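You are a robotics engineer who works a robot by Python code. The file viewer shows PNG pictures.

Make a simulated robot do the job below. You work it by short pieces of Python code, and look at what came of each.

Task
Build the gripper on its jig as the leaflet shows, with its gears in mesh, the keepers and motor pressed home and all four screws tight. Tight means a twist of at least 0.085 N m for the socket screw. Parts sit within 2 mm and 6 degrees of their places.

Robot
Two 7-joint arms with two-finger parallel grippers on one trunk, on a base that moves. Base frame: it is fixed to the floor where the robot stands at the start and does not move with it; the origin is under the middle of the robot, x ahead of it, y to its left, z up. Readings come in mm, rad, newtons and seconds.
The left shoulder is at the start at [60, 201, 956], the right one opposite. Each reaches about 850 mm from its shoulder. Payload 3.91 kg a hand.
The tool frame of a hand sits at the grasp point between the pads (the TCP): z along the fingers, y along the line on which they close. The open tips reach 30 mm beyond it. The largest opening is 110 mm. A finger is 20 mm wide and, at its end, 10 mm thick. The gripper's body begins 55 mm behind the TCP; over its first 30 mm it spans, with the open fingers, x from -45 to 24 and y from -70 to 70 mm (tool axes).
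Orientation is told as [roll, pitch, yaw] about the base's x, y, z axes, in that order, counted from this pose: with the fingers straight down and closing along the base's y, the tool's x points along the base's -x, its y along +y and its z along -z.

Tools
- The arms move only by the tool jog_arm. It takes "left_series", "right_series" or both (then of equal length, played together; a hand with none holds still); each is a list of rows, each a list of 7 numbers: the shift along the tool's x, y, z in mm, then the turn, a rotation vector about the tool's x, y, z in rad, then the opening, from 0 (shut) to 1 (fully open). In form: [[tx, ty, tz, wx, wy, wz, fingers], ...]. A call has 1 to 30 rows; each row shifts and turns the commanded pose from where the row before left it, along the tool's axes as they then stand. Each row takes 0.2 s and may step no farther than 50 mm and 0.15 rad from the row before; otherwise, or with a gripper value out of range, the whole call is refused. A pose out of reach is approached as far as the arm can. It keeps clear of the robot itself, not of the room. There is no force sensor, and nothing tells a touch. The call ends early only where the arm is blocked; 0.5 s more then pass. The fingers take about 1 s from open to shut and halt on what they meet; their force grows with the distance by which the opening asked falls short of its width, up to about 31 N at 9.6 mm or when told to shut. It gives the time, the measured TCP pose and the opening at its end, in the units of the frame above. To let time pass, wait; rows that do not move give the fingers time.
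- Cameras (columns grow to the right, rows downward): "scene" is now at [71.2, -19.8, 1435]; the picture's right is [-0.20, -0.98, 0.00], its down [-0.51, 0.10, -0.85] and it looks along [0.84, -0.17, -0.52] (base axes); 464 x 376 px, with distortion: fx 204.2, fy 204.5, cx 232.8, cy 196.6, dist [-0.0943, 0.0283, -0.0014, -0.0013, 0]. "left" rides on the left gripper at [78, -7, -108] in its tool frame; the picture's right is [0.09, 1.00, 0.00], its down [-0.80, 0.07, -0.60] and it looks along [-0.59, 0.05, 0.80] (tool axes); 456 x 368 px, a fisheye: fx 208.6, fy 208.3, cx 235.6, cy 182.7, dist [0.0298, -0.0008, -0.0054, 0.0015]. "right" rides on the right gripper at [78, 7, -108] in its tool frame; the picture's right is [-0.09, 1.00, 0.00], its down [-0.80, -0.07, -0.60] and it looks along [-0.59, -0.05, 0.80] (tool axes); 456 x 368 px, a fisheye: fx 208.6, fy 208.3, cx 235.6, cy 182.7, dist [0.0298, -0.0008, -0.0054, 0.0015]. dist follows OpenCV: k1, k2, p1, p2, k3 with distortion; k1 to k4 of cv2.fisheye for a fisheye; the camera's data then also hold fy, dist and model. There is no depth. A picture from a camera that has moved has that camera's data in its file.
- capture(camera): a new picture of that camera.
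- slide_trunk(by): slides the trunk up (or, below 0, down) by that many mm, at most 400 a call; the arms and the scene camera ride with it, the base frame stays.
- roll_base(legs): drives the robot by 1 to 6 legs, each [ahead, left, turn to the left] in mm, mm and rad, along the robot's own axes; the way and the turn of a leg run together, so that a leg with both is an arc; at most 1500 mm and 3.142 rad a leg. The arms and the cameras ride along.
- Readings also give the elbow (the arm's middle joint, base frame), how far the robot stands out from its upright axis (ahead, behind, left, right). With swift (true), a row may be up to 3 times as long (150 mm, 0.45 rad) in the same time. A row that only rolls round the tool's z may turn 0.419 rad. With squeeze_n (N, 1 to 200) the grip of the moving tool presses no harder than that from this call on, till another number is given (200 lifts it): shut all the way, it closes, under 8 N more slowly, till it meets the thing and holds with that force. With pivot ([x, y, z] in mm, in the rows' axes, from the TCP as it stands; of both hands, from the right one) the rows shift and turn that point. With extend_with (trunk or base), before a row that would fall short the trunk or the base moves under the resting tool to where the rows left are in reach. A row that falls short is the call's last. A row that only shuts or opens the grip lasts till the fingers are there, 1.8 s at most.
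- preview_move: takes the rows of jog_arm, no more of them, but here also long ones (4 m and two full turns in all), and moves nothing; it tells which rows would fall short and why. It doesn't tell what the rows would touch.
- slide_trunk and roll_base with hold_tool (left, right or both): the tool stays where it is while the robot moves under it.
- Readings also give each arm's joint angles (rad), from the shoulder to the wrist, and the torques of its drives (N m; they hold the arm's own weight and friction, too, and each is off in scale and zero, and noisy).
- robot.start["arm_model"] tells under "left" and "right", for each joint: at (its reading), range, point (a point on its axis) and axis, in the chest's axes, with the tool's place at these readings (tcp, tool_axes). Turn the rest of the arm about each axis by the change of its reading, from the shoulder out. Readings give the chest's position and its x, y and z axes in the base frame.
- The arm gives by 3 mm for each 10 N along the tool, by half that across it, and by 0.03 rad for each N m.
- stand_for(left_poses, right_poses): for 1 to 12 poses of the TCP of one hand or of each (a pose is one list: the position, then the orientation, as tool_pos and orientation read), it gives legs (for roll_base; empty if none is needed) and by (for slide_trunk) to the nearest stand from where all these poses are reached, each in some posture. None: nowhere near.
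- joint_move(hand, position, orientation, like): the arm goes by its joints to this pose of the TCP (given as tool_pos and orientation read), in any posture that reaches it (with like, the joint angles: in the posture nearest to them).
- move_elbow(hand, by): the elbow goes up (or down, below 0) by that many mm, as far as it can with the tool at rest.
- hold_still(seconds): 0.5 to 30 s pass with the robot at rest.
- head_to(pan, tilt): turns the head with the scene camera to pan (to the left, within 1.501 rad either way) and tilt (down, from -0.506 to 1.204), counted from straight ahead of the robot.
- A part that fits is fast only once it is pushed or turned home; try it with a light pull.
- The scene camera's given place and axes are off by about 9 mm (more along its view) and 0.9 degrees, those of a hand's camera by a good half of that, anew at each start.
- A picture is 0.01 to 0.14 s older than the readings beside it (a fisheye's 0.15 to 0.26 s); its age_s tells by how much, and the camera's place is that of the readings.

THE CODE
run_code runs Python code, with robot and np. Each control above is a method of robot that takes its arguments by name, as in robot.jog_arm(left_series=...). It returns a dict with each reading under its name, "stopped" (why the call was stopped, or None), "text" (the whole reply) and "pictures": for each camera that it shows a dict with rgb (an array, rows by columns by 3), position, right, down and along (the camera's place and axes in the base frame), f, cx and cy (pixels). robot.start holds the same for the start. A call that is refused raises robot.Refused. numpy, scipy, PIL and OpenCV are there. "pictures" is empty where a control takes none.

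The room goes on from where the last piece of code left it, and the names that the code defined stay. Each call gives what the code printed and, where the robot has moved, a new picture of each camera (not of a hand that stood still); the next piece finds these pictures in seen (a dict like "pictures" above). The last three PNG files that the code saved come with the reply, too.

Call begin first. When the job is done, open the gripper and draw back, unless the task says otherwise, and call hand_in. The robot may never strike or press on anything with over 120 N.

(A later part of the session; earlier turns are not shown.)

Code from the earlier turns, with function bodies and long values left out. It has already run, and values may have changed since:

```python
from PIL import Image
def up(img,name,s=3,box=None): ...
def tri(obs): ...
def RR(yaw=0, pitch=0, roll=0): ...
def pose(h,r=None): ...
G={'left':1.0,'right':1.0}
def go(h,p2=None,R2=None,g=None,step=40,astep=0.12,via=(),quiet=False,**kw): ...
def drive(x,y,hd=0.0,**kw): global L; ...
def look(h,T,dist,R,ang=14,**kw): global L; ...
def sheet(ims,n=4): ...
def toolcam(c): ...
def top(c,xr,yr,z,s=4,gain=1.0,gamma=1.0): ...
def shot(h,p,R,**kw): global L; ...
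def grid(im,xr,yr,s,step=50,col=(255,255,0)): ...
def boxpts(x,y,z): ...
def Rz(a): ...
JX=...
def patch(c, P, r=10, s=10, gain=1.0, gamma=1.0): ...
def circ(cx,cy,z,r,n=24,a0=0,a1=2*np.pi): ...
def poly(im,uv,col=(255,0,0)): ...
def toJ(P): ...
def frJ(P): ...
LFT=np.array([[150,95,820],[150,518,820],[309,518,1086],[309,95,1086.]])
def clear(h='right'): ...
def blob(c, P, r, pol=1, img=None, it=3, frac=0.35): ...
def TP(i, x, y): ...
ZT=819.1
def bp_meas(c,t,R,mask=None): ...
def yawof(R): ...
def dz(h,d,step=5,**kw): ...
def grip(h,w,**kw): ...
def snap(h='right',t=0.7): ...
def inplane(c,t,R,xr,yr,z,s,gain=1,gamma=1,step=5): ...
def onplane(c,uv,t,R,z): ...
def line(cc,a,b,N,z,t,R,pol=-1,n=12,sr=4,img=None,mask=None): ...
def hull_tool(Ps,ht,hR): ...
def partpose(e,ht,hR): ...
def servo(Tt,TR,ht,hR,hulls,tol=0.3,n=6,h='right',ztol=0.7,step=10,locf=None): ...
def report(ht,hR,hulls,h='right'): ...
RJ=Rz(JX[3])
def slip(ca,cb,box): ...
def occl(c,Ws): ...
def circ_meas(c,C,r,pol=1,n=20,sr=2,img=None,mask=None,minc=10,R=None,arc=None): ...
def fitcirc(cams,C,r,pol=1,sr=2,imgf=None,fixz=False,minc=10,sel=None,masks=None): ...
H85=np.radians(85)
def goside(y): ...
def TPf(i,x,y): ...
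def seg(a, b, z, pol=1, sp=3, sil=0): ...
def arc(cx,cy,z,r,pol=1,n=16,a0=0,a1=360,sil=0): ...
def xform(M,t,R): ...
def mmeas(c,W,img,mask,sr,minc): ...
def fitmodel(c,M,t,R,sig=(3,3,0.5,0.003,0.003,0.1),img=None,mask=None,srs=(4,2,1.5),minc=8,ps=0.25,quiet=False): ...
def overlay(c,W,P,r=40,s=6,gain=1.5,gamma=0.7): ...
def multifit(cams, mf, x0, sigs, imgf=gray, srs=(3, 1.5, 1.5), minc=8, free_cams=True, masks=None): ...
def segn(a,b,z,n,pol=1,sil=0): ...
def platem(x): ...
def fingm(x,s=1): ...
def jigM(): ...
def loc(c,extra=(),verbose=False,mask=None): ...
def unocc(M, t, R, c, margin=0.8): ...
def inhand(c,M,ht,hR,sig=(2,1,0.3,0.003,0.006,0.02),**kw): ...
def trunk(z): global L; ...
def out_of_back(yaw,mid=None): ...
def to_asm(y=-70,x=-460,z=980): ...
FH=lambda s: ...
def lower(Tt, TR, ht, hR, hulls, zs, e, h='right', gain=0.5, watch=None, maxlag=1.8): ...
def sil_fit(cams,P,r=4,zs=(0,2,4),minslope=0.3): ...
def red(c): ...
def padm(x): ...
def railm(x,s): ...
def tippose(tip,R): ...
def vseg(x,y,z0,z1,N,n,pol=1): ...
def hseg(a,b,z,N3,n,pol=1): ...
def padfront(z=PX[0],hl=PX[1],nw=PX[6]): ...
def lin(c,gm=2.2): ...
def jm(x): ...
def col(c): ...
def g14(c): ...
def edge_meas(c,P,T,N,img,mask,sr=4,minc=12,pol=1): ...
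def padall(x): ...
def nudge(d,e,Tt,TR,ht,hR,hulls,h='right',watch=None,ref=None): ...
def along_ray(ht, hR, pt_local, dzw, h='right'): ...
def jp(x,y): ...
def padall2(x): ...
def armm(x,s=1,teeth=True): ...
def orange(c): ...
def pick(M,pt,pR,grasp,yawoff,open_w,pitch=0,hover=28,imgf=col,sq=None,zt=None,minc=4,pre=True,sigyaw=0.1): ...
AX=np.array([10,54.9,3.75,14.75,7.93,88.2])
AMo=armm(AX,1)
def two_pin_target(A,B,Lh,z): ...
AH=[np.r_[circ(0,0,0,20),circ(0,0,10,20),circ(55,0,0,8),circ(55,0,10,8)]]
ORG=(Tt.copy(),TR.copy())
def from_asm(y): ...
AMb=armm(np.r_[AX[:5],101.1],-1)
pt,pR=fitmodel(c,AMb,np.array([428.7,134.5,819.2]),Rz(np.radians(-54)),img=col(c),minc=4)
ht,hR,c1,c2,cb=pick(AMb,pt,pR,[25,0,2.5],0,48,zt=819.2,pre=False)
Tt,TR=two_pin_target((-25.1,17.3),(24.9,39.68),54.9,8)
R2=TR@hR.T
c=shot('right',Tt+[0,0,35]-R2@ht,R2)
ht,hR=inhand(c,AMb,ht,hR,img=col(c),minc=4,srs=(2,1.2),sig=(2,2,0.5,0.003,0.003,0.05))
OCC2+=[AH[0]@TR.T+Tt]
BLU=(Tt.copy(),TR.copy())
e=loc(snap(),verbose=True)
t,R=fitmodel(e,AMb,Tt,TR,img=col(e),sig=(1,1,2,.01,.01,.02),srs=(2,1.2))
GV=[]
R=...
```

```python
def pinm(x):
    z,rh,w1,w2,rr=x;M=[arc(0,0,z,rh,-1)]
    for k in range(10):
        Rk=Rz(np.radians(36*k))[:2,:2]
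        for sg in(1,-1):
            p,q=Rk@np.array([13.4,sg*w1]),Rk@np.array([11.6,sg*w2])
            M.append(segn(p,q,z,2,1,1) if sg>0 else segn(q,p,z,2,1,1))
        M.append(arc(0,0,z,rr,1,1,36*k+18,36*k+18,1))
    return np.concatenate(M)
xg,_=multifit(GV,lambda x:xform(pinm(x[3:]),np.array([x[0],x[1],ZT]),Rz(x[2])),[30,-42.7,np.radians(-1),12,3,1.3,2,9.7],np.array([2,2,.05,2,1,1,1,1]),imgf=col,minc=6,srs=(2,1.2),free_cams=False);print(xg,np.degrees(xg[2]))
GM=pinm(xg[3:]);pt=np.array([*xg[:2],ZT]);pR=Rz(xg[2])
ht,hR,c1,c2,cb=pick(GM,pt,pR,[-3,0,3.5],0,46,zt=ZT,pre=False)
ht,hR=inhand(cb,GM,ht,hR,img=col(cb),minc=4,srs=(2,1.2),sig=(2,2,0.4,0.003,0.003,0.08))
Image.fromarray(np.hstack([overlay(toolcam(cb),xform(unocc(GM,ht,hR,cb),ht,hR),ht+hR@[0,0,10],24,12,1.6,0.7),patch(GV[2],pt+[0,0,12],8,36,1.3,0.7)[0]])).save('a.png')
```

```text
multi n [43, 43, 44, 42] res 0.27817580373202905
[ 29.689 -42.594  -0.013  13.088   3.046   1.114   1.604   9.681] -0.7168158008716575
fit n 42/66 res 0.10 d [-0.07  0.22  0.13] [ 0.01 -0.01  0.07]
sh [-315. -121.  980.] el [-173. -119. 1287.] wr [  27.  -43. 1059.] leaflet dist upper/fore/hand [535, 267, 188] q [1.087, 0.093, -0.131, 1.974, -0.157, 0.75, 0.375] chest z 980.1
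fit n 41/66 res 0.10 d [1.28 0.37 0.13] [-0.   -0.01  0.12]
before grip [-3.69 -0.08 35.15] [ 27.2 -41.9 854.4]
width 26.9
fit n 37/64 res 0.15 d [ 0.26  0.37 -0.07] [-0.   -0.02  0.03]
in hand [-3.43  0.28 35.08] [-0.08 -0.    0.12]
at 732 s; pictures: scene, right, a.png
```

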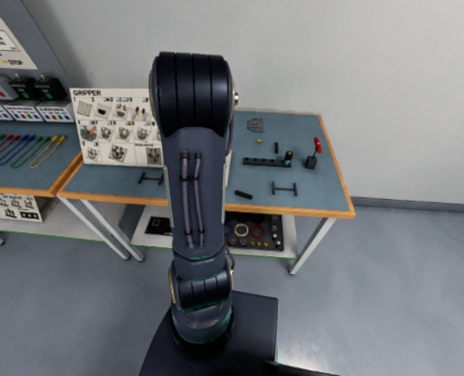

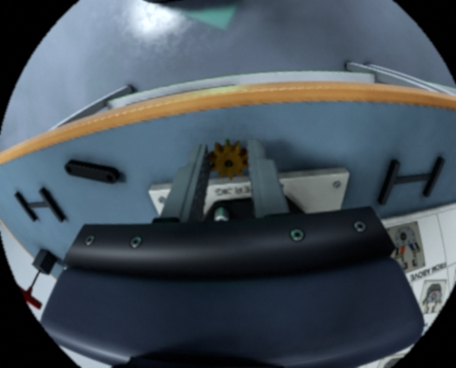

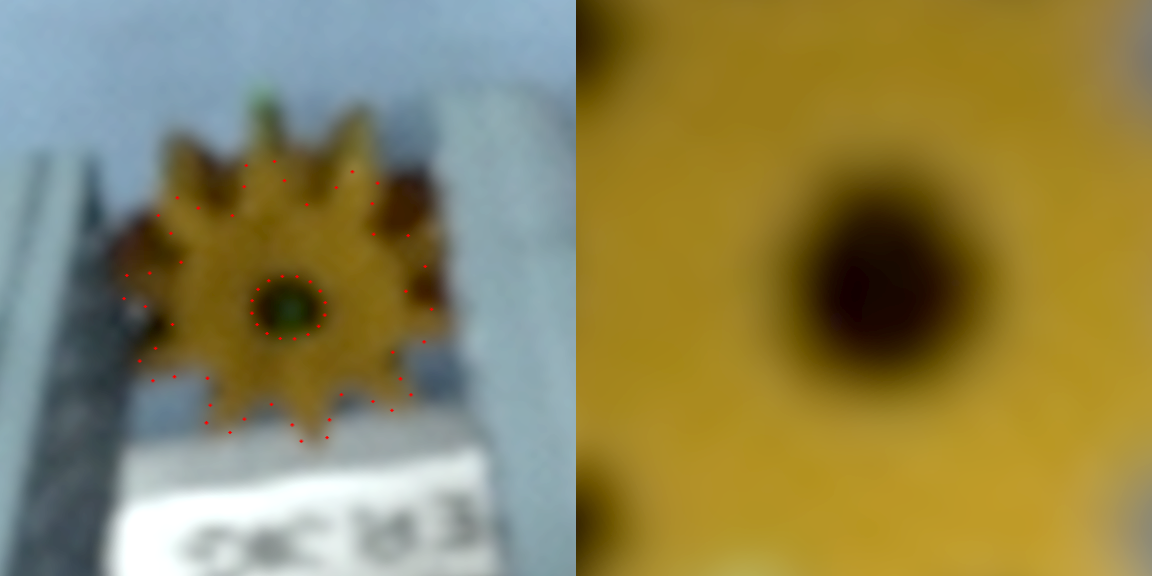

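```python
ht=np.array([-3.7,0.25,35.1]);GH=[np.r_[circ(0,0,0,15),circ(0,0,13,15)]]
go('right',[40,-42,920],RR(0),quiet=True);drive(-470,-160,H85)
Tt=frJ([-54.4,-10.8,7.8]);TR=Rz(JX[3]+np.radians(4.1));R2=TR@hR.T
go('right',Tt+[0,0,30]-R2@ht,R2,quiet=True);clear()
e=servo(Tt+[0,0,14],TR,ht,hR,GH,tol=0.35,n=4)
e=lower(Tt,TR,ht,hR,GH,[11,8.5,6.5,4.5,2.5,0.5,-1],e,gain=0.4,maxlag=1.7)
t,R=inhand(e,GM,ht,hR,img=col(e),minc=4,srs=(2,1.2),sig=(2,2,0.5,0.01,0.01,0.05))
up(e['rgb'][110:215,160:300],'a.png',6)
```

```text
base (array([-469.426, -162.232]), 1.48) None
sh [-265. -119.  981.] el [-122. -118. 1287.] wr [ 122.  -43. 1109.] leaflet dist upper/fore/hand [493, 220, 153] q [1.084, 0.093, -0.155, 1.761, -0.12, 0.963, 0.23] chest z 980.8
 err [-0.62 -1.03 15.08] deg [-0.19  0.21 -0.26] sd [0.1  0.2  0.08]
 err [-0.09  0.54  0.74] deg [ 0.12 -0.17  0.05] sd [0.09 0.19 0.07]
 err [ 0.6   0.16 -0.07] deg [ 0.12 -0.19  0.04] sd [0.08 0.16 0.07]
 err [-0.3  -0.43  0.32] deg [-0.01  0.34  0.06] sd [0.09 0.2  0.07]
 err [ 0.33  0.12 -0.45] deg [ 0.04 -0.14  0.04] sd [0.09 0.19 0.07]
 cmd z 11.0 err [-0.22  0.55 11.32] deg [ 0.01 -0.1   0.06]  w 26.9
 cmd z 8.5 err [-0.55 -0.    9.49] deg [ 0.04 -0.07  0.07]  w 26.9
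 cmd z 6.5 err [ 0.37 -0.16  7.22] deg [ 0.02 -0.12  0.09]  w 26.9
 cmd z 4.5 err [-0.08  0.1   5.14] deg [ 0.03 -0.11  0.08]  w 26.9
 cmd z 2.5 err [0.53 0.3  3.74] deg [ 0.08 -0.17  0.1 ]  w 26.9
 cmd z 0.5 err [ 0.93 -0.04  3.26] deg [ 0.23 -0.33  0.08]  w 26.9
 LAGS
fit n 38/62 res 0.13 d [ 0.3  -0.01 -0.03] [0.04 0.07 0.34]
in hand [-3.4   0.24 35.07] [-0.12  0.07 -0.22]
at 749 s; pictures: scene, right, left, a.png
```

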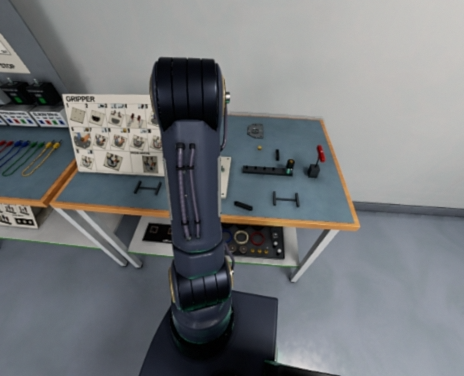

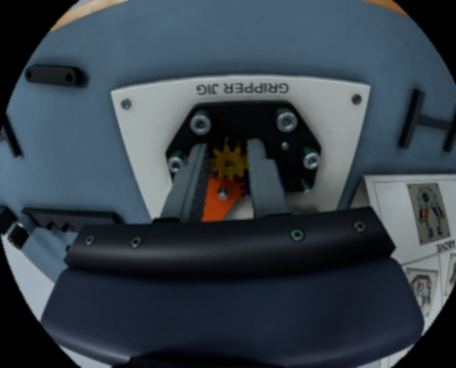

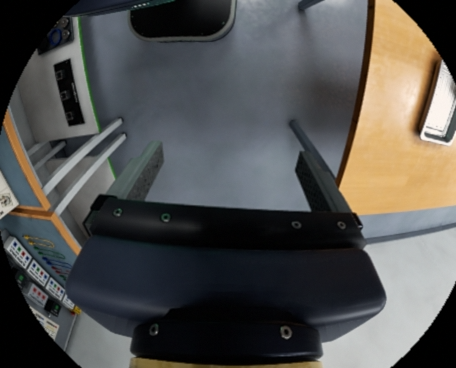

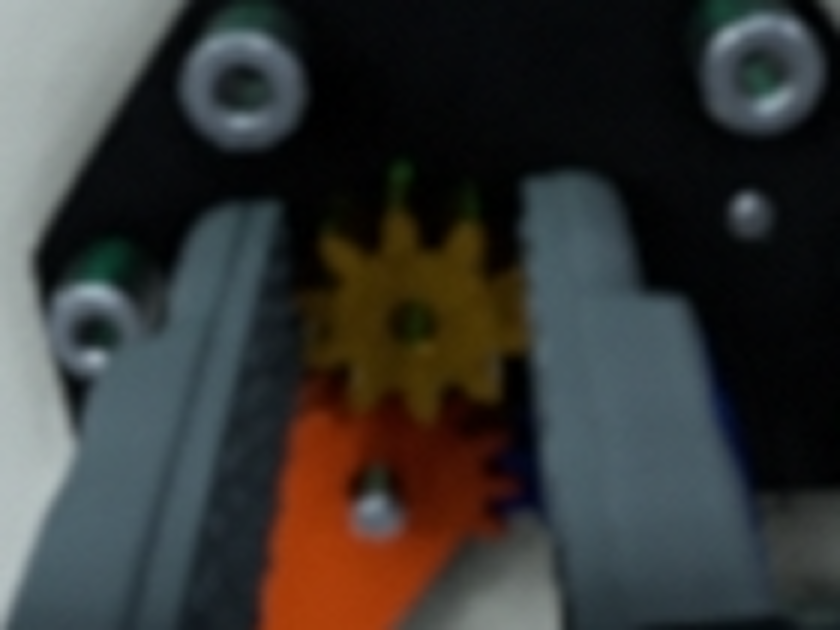

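```python
for d in[(0.9,0,0),(0.5,0,-0.8)]:
    e=nudge(d,e,Tt,TR,ht,hR,GH)
    if e['err'][2]<1: break
```

```text
nudge (0.9, 0, 0) err [1.21 0.35 1.5 ] deg [ 0.03 -0.06  0.09] 
 nudge (0.5, 0, -0.8) err [ 1.59 -0.01  0.67] deg [ 0.03 -0.03  0.07]
at 751 s; pictures: scene
```

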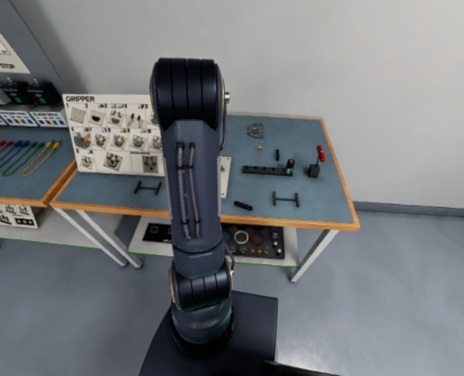

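```python
for d in[(0,0,-1.2),(0,0,-1.2)]: e=nudge(d,e,Tt,TR,ht,hR,GH)
grip('right',33);dz('right',40,step=8);G['right']=1
OCC2+=[GH[0]+Tt]
KV=[]
for T,d,R in [((140,-30,848),170,RR(0,0,0)),((135,-30,848),190,RR(0,-25,0)),((135,-35,848),170,RR(80,0,0)),((135,-35,848),190,RR(80,-25,0)),((135,-45,848),170,RR(-70,0,0))]:
    KV.append(loc(look('right',T,d,R),verbose=True))
x,_=multifit(KV,lambda x:xform(pinm([x[3],*xg[4:]]),frJ([x[0],x[1],0]),Rz(JX[3]+x[2])),[-54,-10.8,np.radians(4),20.5],np.array([2,2,.1,2]),imgf=col,minc=6,srs=(2,1.2),free_cams=False);print('pinion',x,np.degrees(x[2]));PINION=x
for M_,(t_,R_),s in((AMo,ORG,1),(AMb,BLU,-1)):
    x,_=multifit(KV,lambda x:xform(M_,frJ(x[:3]),Rz(JX[3]+x[3])),[*toJ(t_),np.radians(yawof(R_))],np.array([2,2,2,.1]),imgf=col,minc=6,srs=(2,1.2),free_cams=False);print('arm',x,np.degrees(x[3]))
Image.fromarray(inplane(KV[0],JX[:3],RJ,(-100,40),(-80,80),19,6,1.5,0.7,10)).save('a.png')
```

```text
nudge (0, 0, -1.2) err [ 1.44  0.33 -0.48] deg [ 0.05 -0.12  0.1 ] 
 nudge (0, 0, -1.2) err [ 1.38  0.32 -0.48] deg [ 0.06 -0.05  0.09] 
width 32.9
loc n 121 res 0.075 d [-0.17  0.05 -0.04  0.87  0.49  0.12] sd [0.12 0.31 0.09]
loc n 130 res 0.066 d [-0.87 -0.58 -0.51  0.89  0.24  0.22] sd [0.07 0.25 0.07]
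loc n 123 res 0.078 d [ 0.5  -0.68  0.45  1.54  0.39  0.85] sd [0.14 0.16 0.09]
loc n 121 res 0.073 d [ 0.81  0.58 -0.58 -0.56  0.07  0.16] sd [0.14 0.11 0.09]
loc n 112 res 0.064 d [-0.77 -0.18  0.17  0.51 -2.06 -0.12] sd [0.17 0.15 0.12]
multi n [37, 38, 38, 37, 38] res 0.21834602126018016
pinion [-54.102 -10.63    0.071  21.057] 4.06883843853296
multi n [59, 53, 41, 58, 42] res 0.2006655281093308
arm [-25.146 -17.502   8.603  -0.425] -24.33474363008995
multi n [49, 46, 41, 52, 45] res 0.24984190493361058
arm [-25.125  17.306   8.234   0.411] 23.541632835619644
at 770 s; pictures: scene, right, a.png
```

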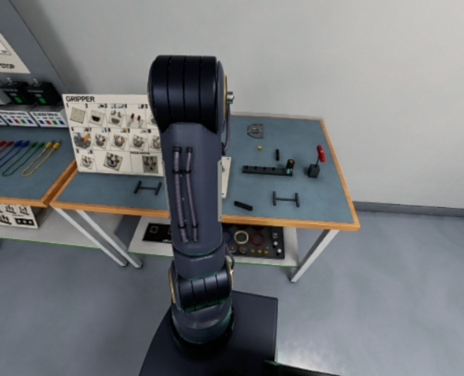

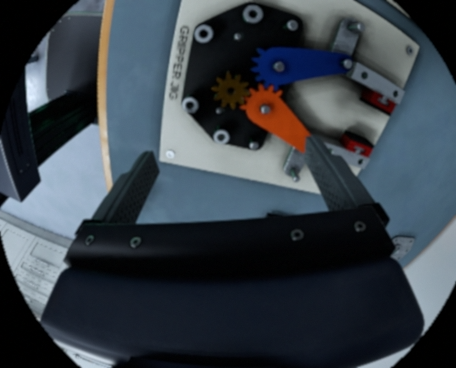

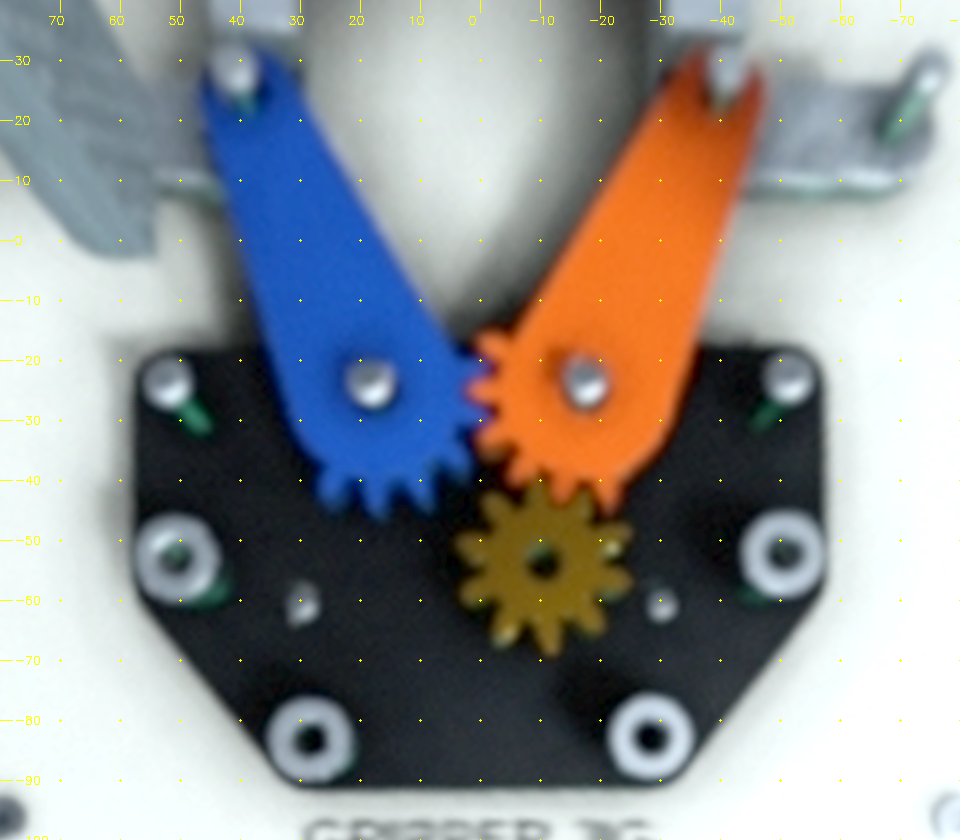

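```python
go('right',[100,-150,930],RR(-30),quiet=True);drive(-520,-260,H85)
LV=[]
for R in (RR(-75,0),RR(0,0),RR(85,0)):
    LV.append(look('right',(35,-190,826),165,R,ang=18));clear()
Image.fromarray(sheet([grid(top(c,(0,70),(-240,-140),827,6,2,0.6),(0,70),(-240,-140),6,10) for c in LV],3)).save('a.png')
```

```text
base (array([-522.081, -257.636]), 1.478) None
sh [-315. -217.  981.] el [-201. -228. 1299.] wr [  29. -213. 1088.] leaflet dist upper/fore/hand [583, 392, 337] q [1.115, -0.005, -0.333, 1.97, -0.058, 0.831, 1.37] chest z 980.5
sh [-315. -217.  981.] el [-180. -220. 1291.] wr [  54. -204. 1086.] leaflet dist upper/fore/hand [582, 370, 319] q [1.115, 0.065, -0.321, 1.878, -0.038, 0.852, 0.07] chest z 980.5
sh [-315. -217.  981.] el [-182. -220. 1291.] wr [  49. -172. 1086.] leaflet dist upper/fore/hand [582, 349, 292] q [1.096, 0.061, -0.234, 1.89, -0.093, 0.85, -1.283] chest z 980.5
at 782 s; pictures: scene, right, left, a.png
```

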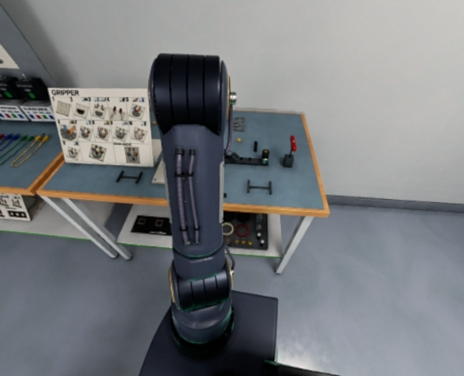

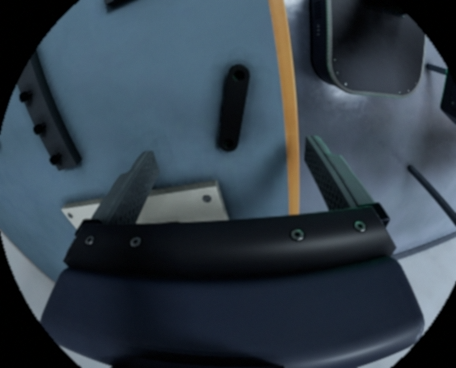

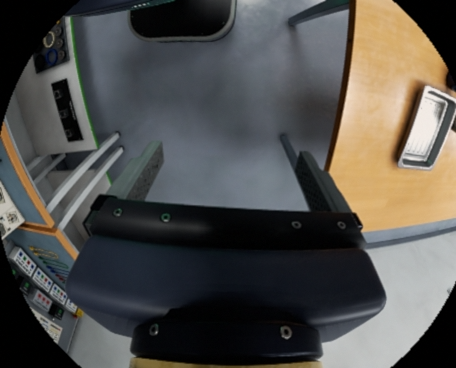

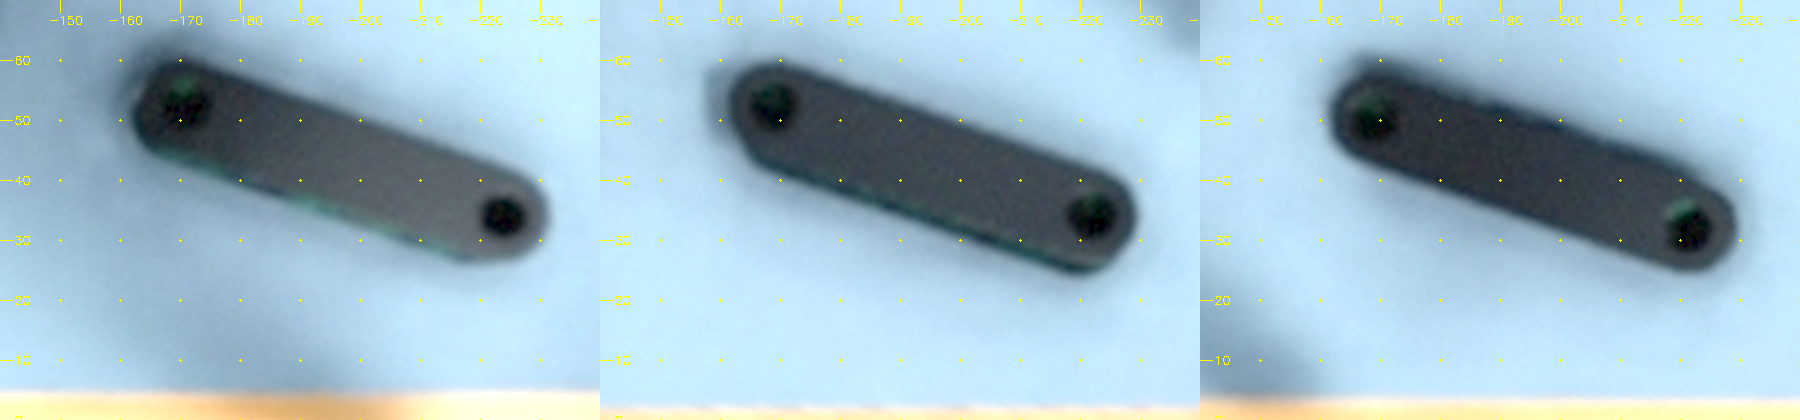

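```python
def linkm(x):
    z,Lh,rh,w=x;M=[arc(0,0,z,rh,-1),arc(Lh,0,z,rh,-1)]
    for zz,sil in((z,1),(0,2)):
        M+=[segn((0,-w),(Lh,-w),zz,14,-1,sil),segn((Lh,w),(0,w),zz,14,-1,sil),arc(Lh,0,zz,w,-1,9,-75,75,sil),arc(0,0,zz,w,-1,9,105,255,sil)]
    return np.concatenate(M)
def linktop(x): M=linkm(x);return M[M[:,10]<2]
xl,_=multifit(LV,lambda x:xform(linktop(x[3:]),np.array([x[0],x[1],ZT]),Rz(x[2])),[33,-222,np.radians(70.5),9,55,3.7,7.5],np.array([2,2,.05,2,.2,1,1]),imgf=col,minc=3,srs=(3,1.5,1.2));print(xl,np.degrees(xl[2]))
def boxs(x,y,z,n=6):
    return np.array([[a,b,c] for a in np.linspace(*x,n) for b in np.linspace(*y,2*n) for c in np.linspace(*z,4)])
HAND=np.r_[boxs((-45,24),(-72,72),(-85,-55)),boxs((-45,35),(-78,78),(-120,-85)),boxs((40,105),(-20,40),(-140,-92)),np.concatenate([circ(0,0,z,48) for z in np.linspace(-250,-120,6)])]
def handclear(p,R):
    P=HAND@R.T+p;u=LFT[1]-LFT[0];v=LFT[3]-LFT[0]
    s=np.clip((P-LFT[0])@u/(u@u),0,1);t=np.clip((P-LFT[0])@v/(v@v),0,1)
    return round(float(np.linalg.norm(P-(LFT[0]+s[:,None]*u+t[:,None]*v),axis=1).min()),1)
LFT[0,0]=LFT[1,0]=155;LFT[:2,2]=819
LTL=two_pin_target((-25.15,49.85),(24.8,72.28),55,8);LTR=two_pin_target((-25.15,-50.3),(24.95,-72.35),55,8)
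for pitch in(0,-10,-15,-20):
    R=RR(yawof(LTL[1]),pitch);print(pitch,handclear(tippose(LTL[0]+LTL[1]@[38,0,4],R),R))
print('finger earlier',handclear(frJ([54,38,36]),RR(0)))
```

```text
multi n [45, 59, 44] res 0.13695606534788293
[  33.119 -221.747    1.237    9.768   54.906    4.017    8.004] 70.89556168063234
0 5.6
-10 21.8
-15 30.0
-20 37.9
finger earlier 8.9
at 782 s; pictures: none, as the robot has not moved
```

```python
LX=np.array([10,54.95,3.95,7.95]);LM=linktop(LX);LH=[boxpts((-8,63),(-8,8),(0,10))]
pt=np.array([*xl[:2],ZT]);pR=Rz(xl[2])
ht,hR,c1,c2,cb=pick(LM,pt,pR,[38,0,4.5],0,40,pitch=-15,zt=ZT,pre=False,minc=3)
ht[1]=0.25;ht,hR=inhand(cb,LM,ht,RR(0,-15).T,img=col(cb),minc=3,srs=(2,1.2),sig=(2,0.5,0.5,0.003,0.006,0.01))
go('right',[100,-150,940],RR(0,-15),quiet=True);drive(-480,-160,H85)
Tt,TR=LTR;R2=TR@hR.T
c=shot('right',Tt+[0,0,35]-R2@ht,R2);clear()
LM2=linkm(LX)
t,R=inhand(c,LM2,ht,hR,img=col(c),minc=4,srs=(2,1.2),sig=(2,0.5,0.5,0.003,0.006,0.01))
Image.fromarray(np.hstack([overlay(toolcam(k),xform(unocc(LM,ht,hR,k),ht,hR),ht+hR@[25,0,10],40,7,2,0.6) for k in(cb,c)])).save('a.png')
```

```text
fit n 57/78 res 0.11 d [-0.13 -0.29  0.06] [-0.46  0.01 -0.  ]
sh [-315. -217.  981.] el [-176. -221. 1289.] wr [  25. -244. 1051.] leaflet dist upper/fore/hand [585, 409, 311] q [1.241, 0.077, -0.335, 2.014, 0.454, 0.689, -1.672] chest z 980.5
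fit n 29/78 res 0.15 d [-0.45 -0.22  0.52] [ 0.03 -0.01 -0.05]
before grip [38.66 -0.   24.09] [  42.6 -193.   853. ]
width 15.3
fit n 19/62 res 0.12 d [-0.63  0.29  0.09] [0.01 0.11 0.06]
in hand [38.03  0.54 24.18] [ 0.   15.11 -0.06]
base (array([-480.21 , -162.042]), 1.482) None
sh [-274. -120.  981.] el [-121. -117. 1282.] wr [ 133.  -73. 1107.] leaflet dist upper/fore/hand [503, 234, 190] q [1.168, 0.126, -0.176, 1.703, -0.274, 0.763, 0.716] chest z 980.4
fit n 29/101 res 0.08 d [-0.99 -0.41  3.05] [-0.01 -0.73 -0.14]
in hand [37.04  0.14 27.23] [-0.   14.38  0.07]
at 796 s; pictures: scene, right, left, a.png
```

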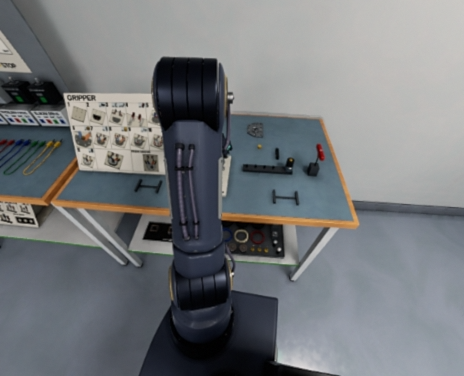

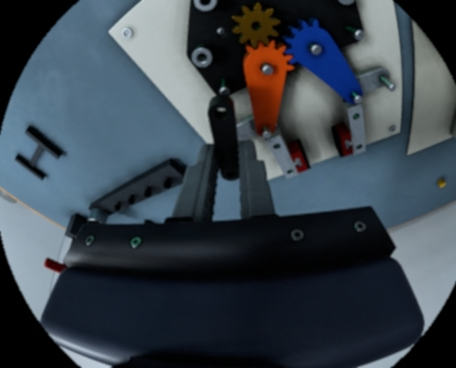

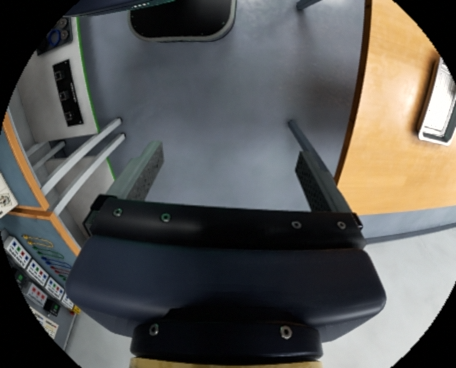

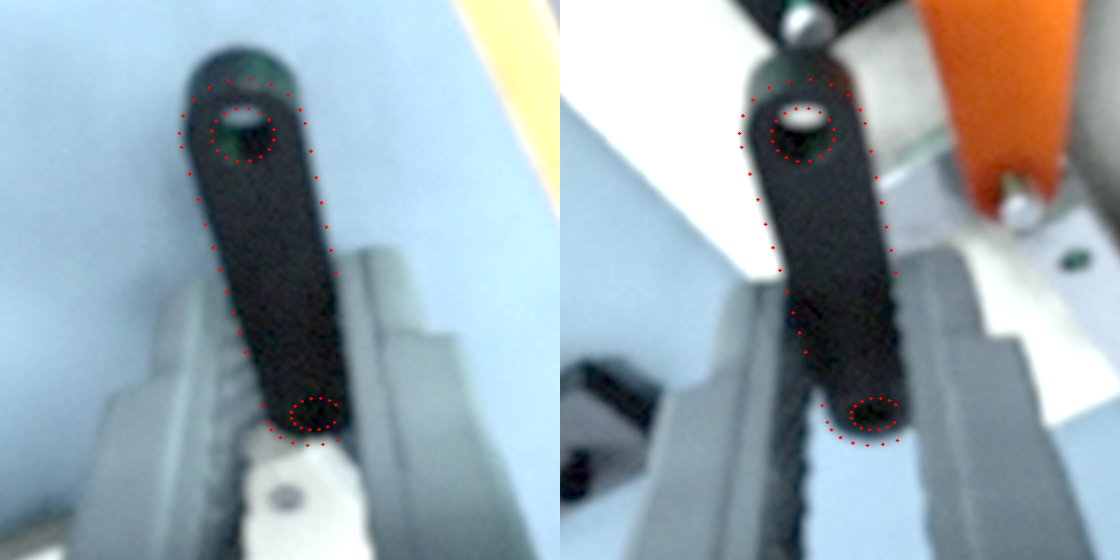

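```python
e2=loc(c2,verbose=True)
zrel=e2['tp'][2]-ZT;print('TCP above bench',zrel)
def hole_fix(c,ht,hR,zrel,loc_pt=(0,0,5),r=4):
    # ray through the see-through spot, cut at the known height of the part's bottom below the TCP
    tc=toolcam(c);up_=hR[:,2];t=ht-up_*(ht@up_+zrel)
    uv,k=blob(tc,t+hR@np.array(loc_pt,float),r,1,img=g14(c));P=onplane(tc,uv,t,hR,loc_pt[2])[0]
    return t+hR@(P-np.array(loc_pt)),k
for k in(cb,c): print(hole_fix(k,ht,RR(0,-15).T,zrel))
```

```text
loc n 6 res 0.053 d [-0.67  0.2  -0.01  0.    0.02  0.09] sd [0.32 0.45 0.32]
TCP above bench 33.924463626971715
(array([37.556,  0.413, 25.058]), np.float32(22.40533))
(array([37.533,  0.619, 25.064]), np.float32(74.361595))
at 796 s; pictures: none, as the robot has not moved
```

```python
hR=RR(0,-15).T;ht,_=hole_fix(c,ht,hR,33.6);ht[1]=0.35
e=servo(Tt+[0,0,20],TR,ht,hR,LH,tol=0.35,n=4)
e=lower(Tt,TR,ht,hR,LH,[18,16,14.5,12.5,10,7,4,1,-1],e,gain=0.3,maxlag=1.7)
up(e['rgb'][70:215,150:310],'a.png',5)
```

```text
err [-0.33 -1.07 15.2 ] deg [ 0.17 -0.02  0.13] sd [0.13 0.26 0.17]
 err [-0.37  0.31  0.26] deg [ 0.17 -0.02  0.16] sd [0.12 0.22 0.15]
 err [-0.31 -0.61  0.45] deg [-0.15 -0.03 -0.14] sd [0.12 0.24 0.17]
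 err [ 0.02  0.49 -0.27] deg [-0.22 -0.02 -0.12] sd [0.12 0.24 0.16]
 err [0.74 0.01 0.01] deg [ 0.24  0.02 -0.15] sd [0.12 0.21 0.15]
 cmd z 18.0 err [ 0.2   0.09 18.39] deg [ 0.21  0.07 -0.15]  w 15.3
 cmd z 16.0 err [-0.38  0.39 16.12] deg [ 0.22  0.08 -0.18]  w 15.3
 cmd z 14.5 err [ 0.31 -0.03 14.27] deg [ 0.19  0.06 -0.14]  w 15.3
 cmd z 12.5 err [-0.07 -0.08 11.83] deg [ 0.28  0.07 -0.16]  w 15.3
 cmd z 10.0 err [-0.31  0.31 10.02] deg [ 0.23  0.03 -0.11]  w 15.3
 cmd z 7.0 err [ 0.1  -0.39  6.68] deg [ 0.36  0.06 -0.09]  w 15.3
 cmd z 4.0 err [-0.35 -0.32  3.04] deg [ 0.31  0.09 -0.15]  w 15.3
 cmd z 1.0 err [-0.46  0.16  0.73] deg [ 0.26  0.08 -0.13]  w 15.3
 cmd z -1.0 err [0.29 0.01 0.14] deg [ 0.25 -0.07 -0.13]  w 15.3
at 814 s; pictures: scene, right, a.png
```

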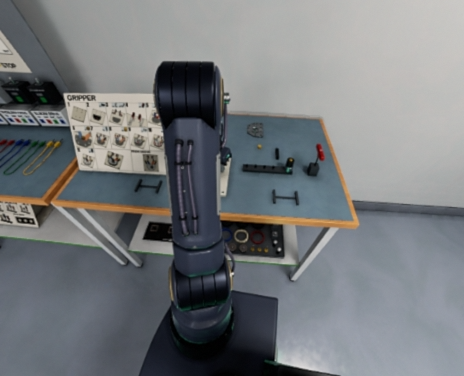

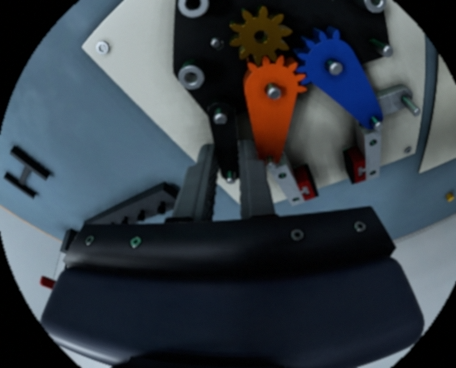

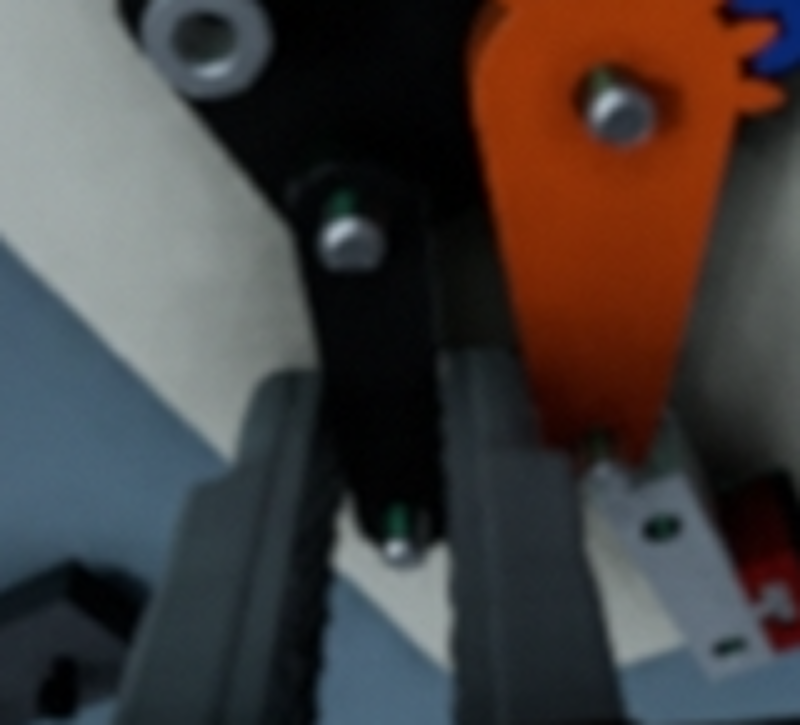

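```python
grip('right',18.2);dz('right',12,step=3);dz('right',40,step=10)
OCC2+=[LH[0]@TR.T+Tt]
e=loc(snap(),verbose=True);up(e['rgb'][30:200,140:380],'b.png',3)
go('right',[170,-230,1000],RR(0),g=1,quiet=True);drive(-400,-380,H85);clear()
c=look('right',(335,-310,829),190,RR(0),ang=12);clear()
Image.fromarray(grid(top(c,(280,400),(-380,-230),829,5,1.6,0.7),(280,400),(-380,-230),5,10)).save('a.png')
```

```text
width 18.4
loc n 83 res 0.037 d [-0.11 -0.35  0.33  0.71 -0.2   0.21] sd [0.15 0.28 0.17]
base (array([-399.439, -378.358]), 1.486) None
sh [-193. -336.  980.] el [ -34. -347. 1278.] wr [ 252. -450. 1206.] leaflet dist upper/fore/hand [577, 552, 544] q [1.478, 0.141, -0.356, 1.332, 0.143, 1.342, -0.356] chest z 979.8
sh [-193. -338.  980.] el [  66. -313. 1196.] wr [ 367. -327. 1116.] leaflet dist upper/fore/hand [487, 422, 426] q [1.292, 0.534, -0.29, 0.963, 0.134, 1.312, -0.049] chest z 979.8
at 824 s; pictures: scene, right, left, b.png, a.png
```

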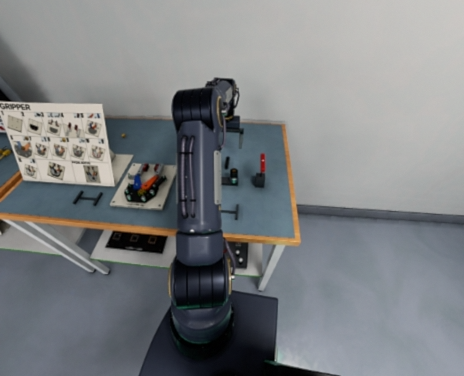

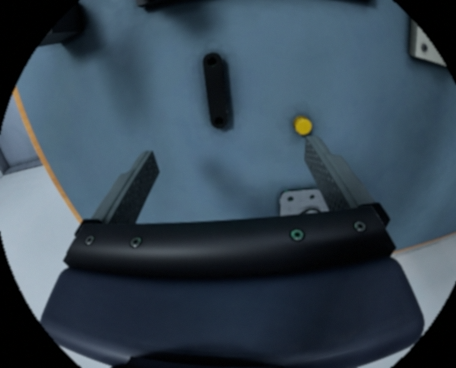

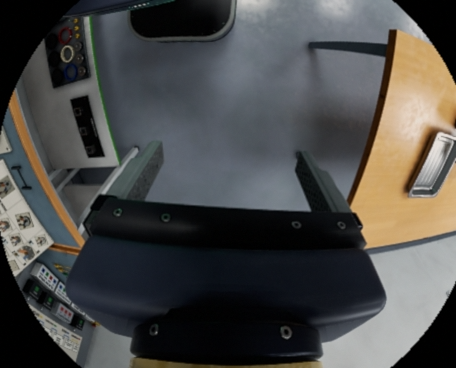

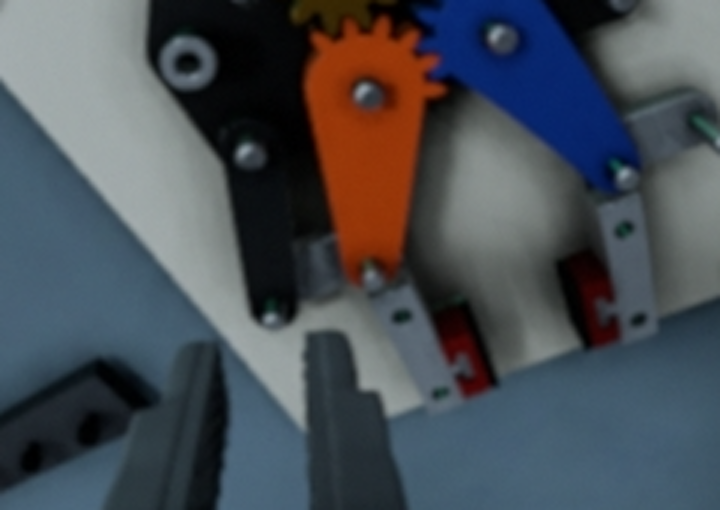

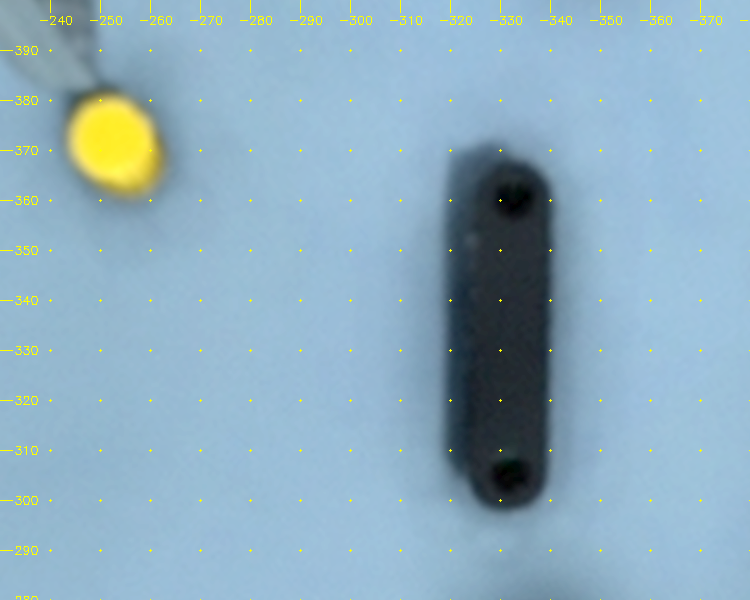

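```python
SV=[]
SV.append(shot('right',[250,-330,990],RR(0)))
SV.append(shot('right',[235,-410,1010],RR(-70)))
SV.append(shot('right',[200,-400,1010],RR(0,-25)))
up(np.hstack([k['rgb'][:215,60:400] for k in SV]),'a.png',1.8)
```

```text
at 832 s; pictures: scene, right, a.png
```

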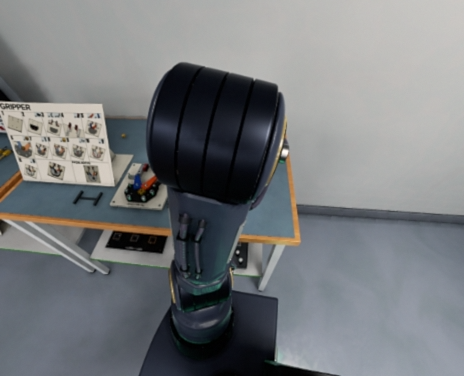

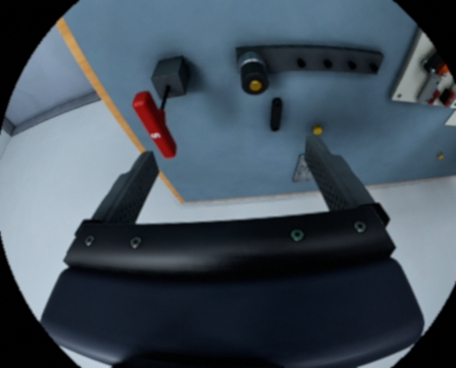

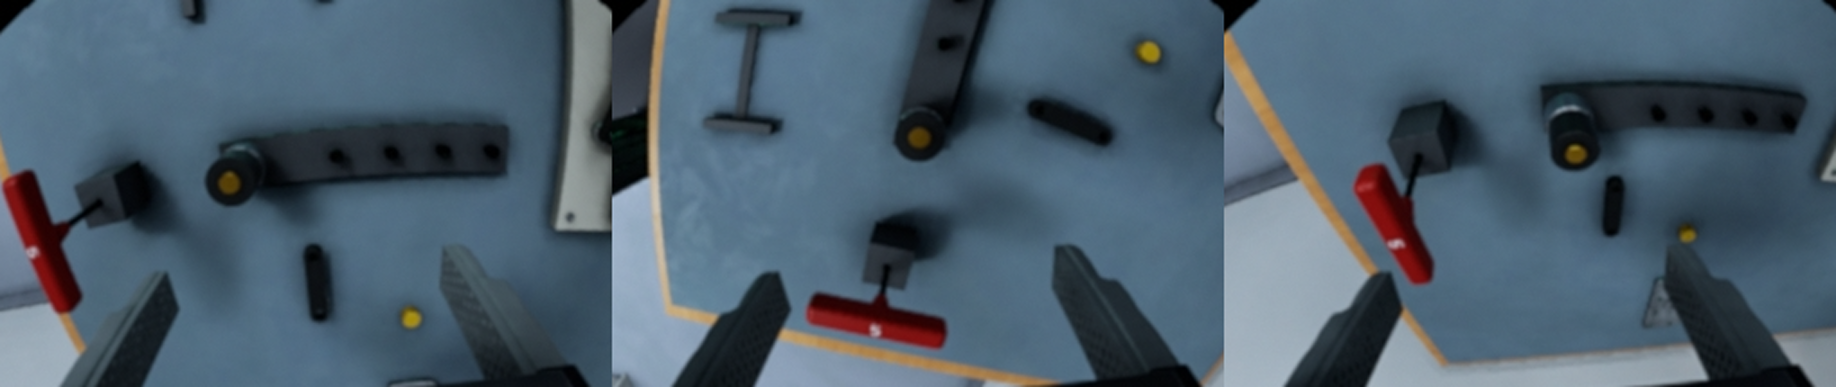

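```python
def sp(i,x,y): return ((x-612*i+.5)/1.8-.5+60,(y+.5)/1.8-.5)
for n,k in dict(motor=[(229,182),(919,138),(1576,154)],key=[(31,252),(875,330),(1396,244)],keyhole=[(101,203),(887,266),(1418,156)],screw=[(337,157),(944,44),(1659,114)]).items():
    print(n,tri([(SV[i],sp(i,*k[i])) for i in range(3)]))
R=RR(-1,-15);p=tippose([343.5,-332.4,823.6],R);W=HAND@R.T+p;k=(W[:,0]<250);print(W[k].min(0),W[k].max(0))
```

```text
motor (array([ 225.252, -369.915,  886.607]), [array([0.1, 0.2]), array([-0.2, -0.1]), array([-0.2,  0. ])])
key (array([ 225.218, -469.145,  943.739]), [array([ 0.5, -0.1]), array([-0.3,  0.3]), array([-0.1,  0.2])])
keyhole (array([ 226.066, -470.073,  863.815]), [array([-0.3, -0.4]), array([0.4, 0.4]), array([ 0.5, -0.2])])
screw (array([ 225.914, -307.8  ,  842.12 ]), [array([-0.1, -0.6]), array([ 0.4, -0.3]), array([-0.4,  0.3])])
[ 197.752 -372.294  914.267] [ 249.019 -289.168 1087.848]
at 832 s; pictures: none, as the robot has not moved
```

```python
go('right',[330,-330,980],RR(0,-15),quiet=True)
pt,pR=fitmodel(c,LM,np.array([305.5,-331.7,ZT]),Rz(np.radians(-1)),img=col(c),minc=3)
ht,hR,c1,c2,cb=pick(LM,pt,pR,[38,0,4.5],0,40,pitch=-15,zt=ZT,pre=False,minc=3)
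zrel=(c2['tp'][2]-ZT)*0.6-0.4*(ht@hR[:,2]);print(zrel)
go('right',[250,-250,990],RR(0,-15),via=[([335,-332,960],None)],quiet=True);go('right',[200,-330,1000],RR(0,-15),quiet=True)
drive(-480,-160,H85)
Tt,TR=LTL;hR=RR(0,-15).T;R2=TR@hR.T
go('right',[120,-30,960],R2,quiet=True)
c=shot('right',Tt+[0,0,35]-R2@ht,R2);clear();print(handclear(*pose('right')))
for k in(cb,c): print(hole_fix(k,ht,hR,zrel))
```

```text
fit n 55/78 res 0.15 d [-0.36 -0.17 -0.11] [-0.   -0.01  0.08]
fit n 55/78 res 0.09 d [ 0.17  0.68 -0.56] [-0.    0.03 -0.06]
sh [-193. -336.  979.] el [  30. -297. 1230.] wr [ 282. -331. 1050.] leaflet dist upper/fore/hand [502, 424, 426] q [1.115, 0.405, -0.478, 1.477, 0.257, 0.696, -0.152] chest z 979.4
fit n 43/78 res 0.16 d [0.02 0.25 0.03] [ 0.    0.01 -0.17]
before grip [38.67  0.17 23.69] [ 336.6 -331.6  852. ]
width 15.1
32.88933918373294
base (array([-476.8  , -160.325]), 1.48) None
sh [-271. -118.  980.] el [-111.  -78. 1275.] wr [ 135.   10. 1104.] leaflet dist upper/fore/hand [490, 181, 66] q [0.702, 0.211, -0.483, 1.639, -0.019, 0.731, -0.098] chest z 979.9
45.1
(array([38.251,  0.535, 23.8  ]), np.float32(31.117065))
(array([38.311,  0.438, 23.784]), np.float32(48.97002))
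at 849 s; pictures: scene, right, left
```

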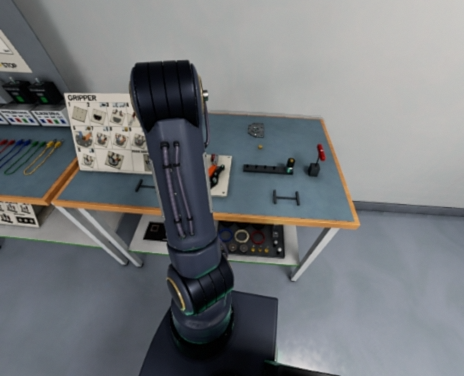

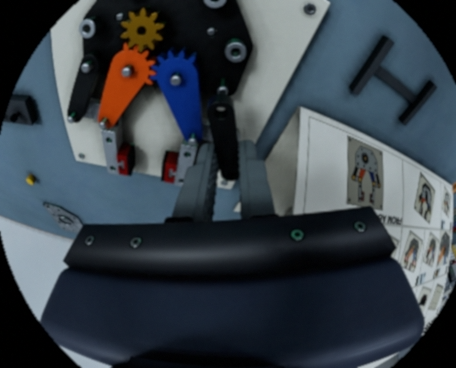

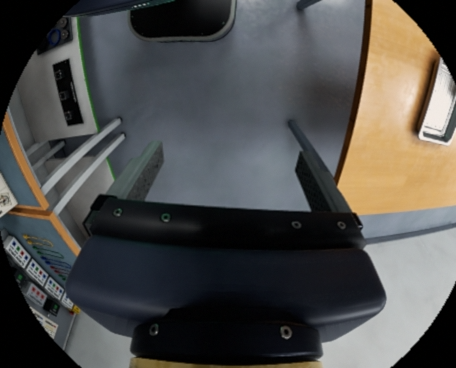

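```python
ht=np.array([38.28,0.35,23.8])
e=servo(Tt+[0,0,20],TR,ht,hR,LH,tol=0.35,n=3)
e=lower(Tt,TR,ht,hR,LH,[18,16,14.5,12.5,10,7,4,1,-1],e,gain=0.3,maxlag=1.7)
up(e['rgb'][70:215,150:310],'a.png',4)
```

```text
err [-0.04  0.2  14.58] deg [ 0.08 -0.   -0.08] sd [0.35 0.19 0.17]
 err [ 0.74 -0.98  0.06] deg [0.02 0.12 0.39] sd [0.3  0.16 0.14]
 err [-0.01  0.14  0.01] deg [-0.11  0.1  -0.12] sd [0.33 0.17 0.16]
 cmd z 18.0 err [-0.49  0.76 18.09] deg [-0.08  0.09 -0.11]  w 15.1
 cmd z 16.0 err [ 0.06  0.01 15.98] deg [-0.06  0.11 -0.1 ]  w 15.1
 cmd z 14.5 err [-0.23  0.32 14.63] deg [-0.01  0.13 -0.13]  w 15.1
 cmd z 12.5 err [ 0.21  0.14 12.75] deg [-0.03  0.15 -0.14]  w 15.1
 cmd z 10.0 err [ 0.29 -0.06  9.25] deg [-0.04  0.09 -0.17]  w 15.1
 cmd z 7.0 err [0.17 0.51 6.61] deg [-0.15  0.13 -0.13]  w 15.1
 cmd z 4.0 err [-0.11  0.04  3.09] deg [-0.13  0.08 -0.14]  w 15.1
 cmd z 1.0 err [-0.14 -0.16  0.66] deg [-0.08  0.11 -0.19]  w 15.1
 cmd z -1.0 err [ 0.23 -0.21  0.32] deg [-0.05  0.07 -0.23]  w 15.1
at 864 s; pictures: scene, right, a.png
```

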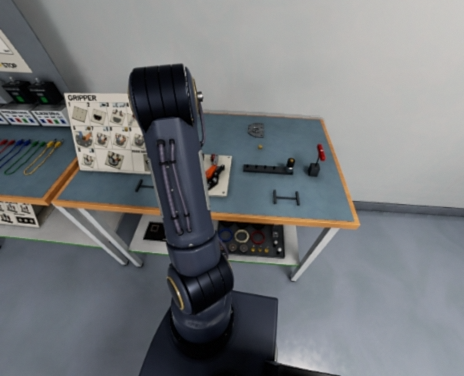

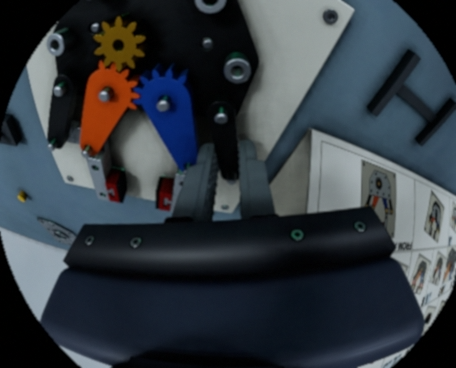

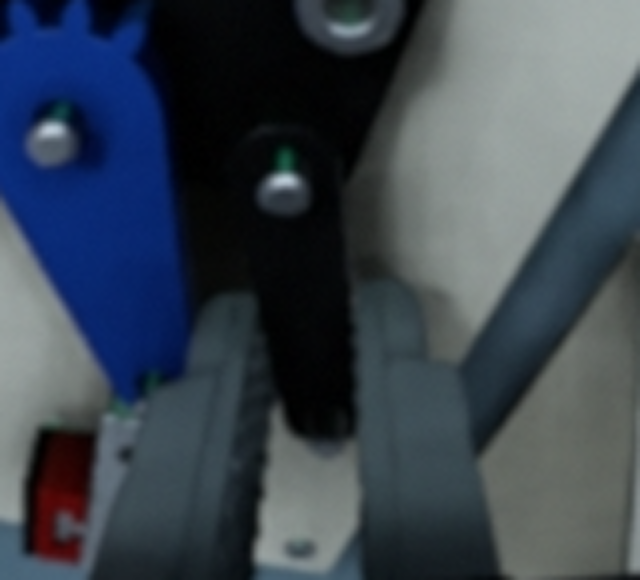

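```python
grip('right',18.2);dz('right',12,step=3);dz('right',40,step=10)
OCC2+=[LH[0]@TR.T+Tt];G['right']=1
go('right',[170,-40,930],RR(24,-10),quiet=True)
UV=[]
for T,d,R,ang in [((205,-20,852),170,RR(90,0,0),14),((205,-70,852),170,RR(90,0,0),14),((205,-40,852),170,RR(0,0,0),8),((205,-90,852),170,RR(-60,0,0),8),((205,-40,852),190,RR(0,-25,0),14)]:
    UV.append(loc(look('right',T,d,R,ang=ang),verbose=True));print(handclear(*pose('right')))
ims=[];FPIN=[]
for y in(72.3,39.7,-39.7,-72.3):
    C,r,n,m=fitcirc(UV[:4],frJ([24.9,y,24.2]),3.45,0,sr=1.2,imgf=g14,minc=5,fixz=True);print('foot pin',toJ(C).round(2),round(r,2),n,round(m,2));FPIN.append(toJ(C))
    for k in UV:
        im,to,_=patch(k,frJ([24.9,y,22]),12,7,1.3,0.8)
        poly(im,to(circ(*C,3.5)));ims.append(im)
Image.fromarray(sheet(ims,10)).save('b.png')
go('right',[300,-200,960],RR(0),quiet=True);drive(-400,-280,H85)
KV=[look('right',(368,-254,830),170,R,ang=18) for R in(RR(0,-20),RR(70),RR(-70))];clear()
Image.fromarray(sheet([patch(k,[368,-254,826],20,10,1.2,0.8)[0] for k in KV],3)).save('a.png')
```

```text
width 18.0
loc n 103 res 0.07 d [ 0.89  0.25 -0.4   0.36  0.42  0.21] sd [0.2  0.15 0.1 ]
37.8
loc n 129 res 0.07 d [ 0.15 -0.09 -0.25  0.19  0.17 -0.1 ] sd [0.18 0.09 0.1 ]
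88.9
loc n 88 res 0.043 d [ 0.02  0.97 -0.03  0.18  0.26 -0.11] sd [0.16 0.16 0.09]
71.5
loc n 88 res 0.043 d [-1.02 -0.22  0.38 -0.37 -0.02 -0.37] sd [0.17 0.15 0.14]
133.0
loc n 88 res 0.042 d [-0.25  0.54 -0.82  0.34  0.51  0.79] sd [0.27 0.2  0.07]
88.0
foot pin [24.54 71.61 24.2 ] 3.22 51 0.21
foot pin [25.32 39.3  24.2 ] 3.52 60 0.11
foot pin [ 25.12 -38.85  24.2 ] 3.12 58 0.24
foot pin [ 24.82 -71.31  24.2 ] 3.48 60 0.17
base (array([-401.065, -277.359]), 1.479) None
sh [-195. -238.  980.] el [  78. -172. 1168.] wr [ 364. -276. 1096.] leaflet dist upper/fore/hand [360, 334, 375] q [1.117, 0.656, -0.881, 0.993, 0.578, 1.339, 0.874] chest z 980.0
at 896 s; pictures: scene, right, left, b.png, a.png
```

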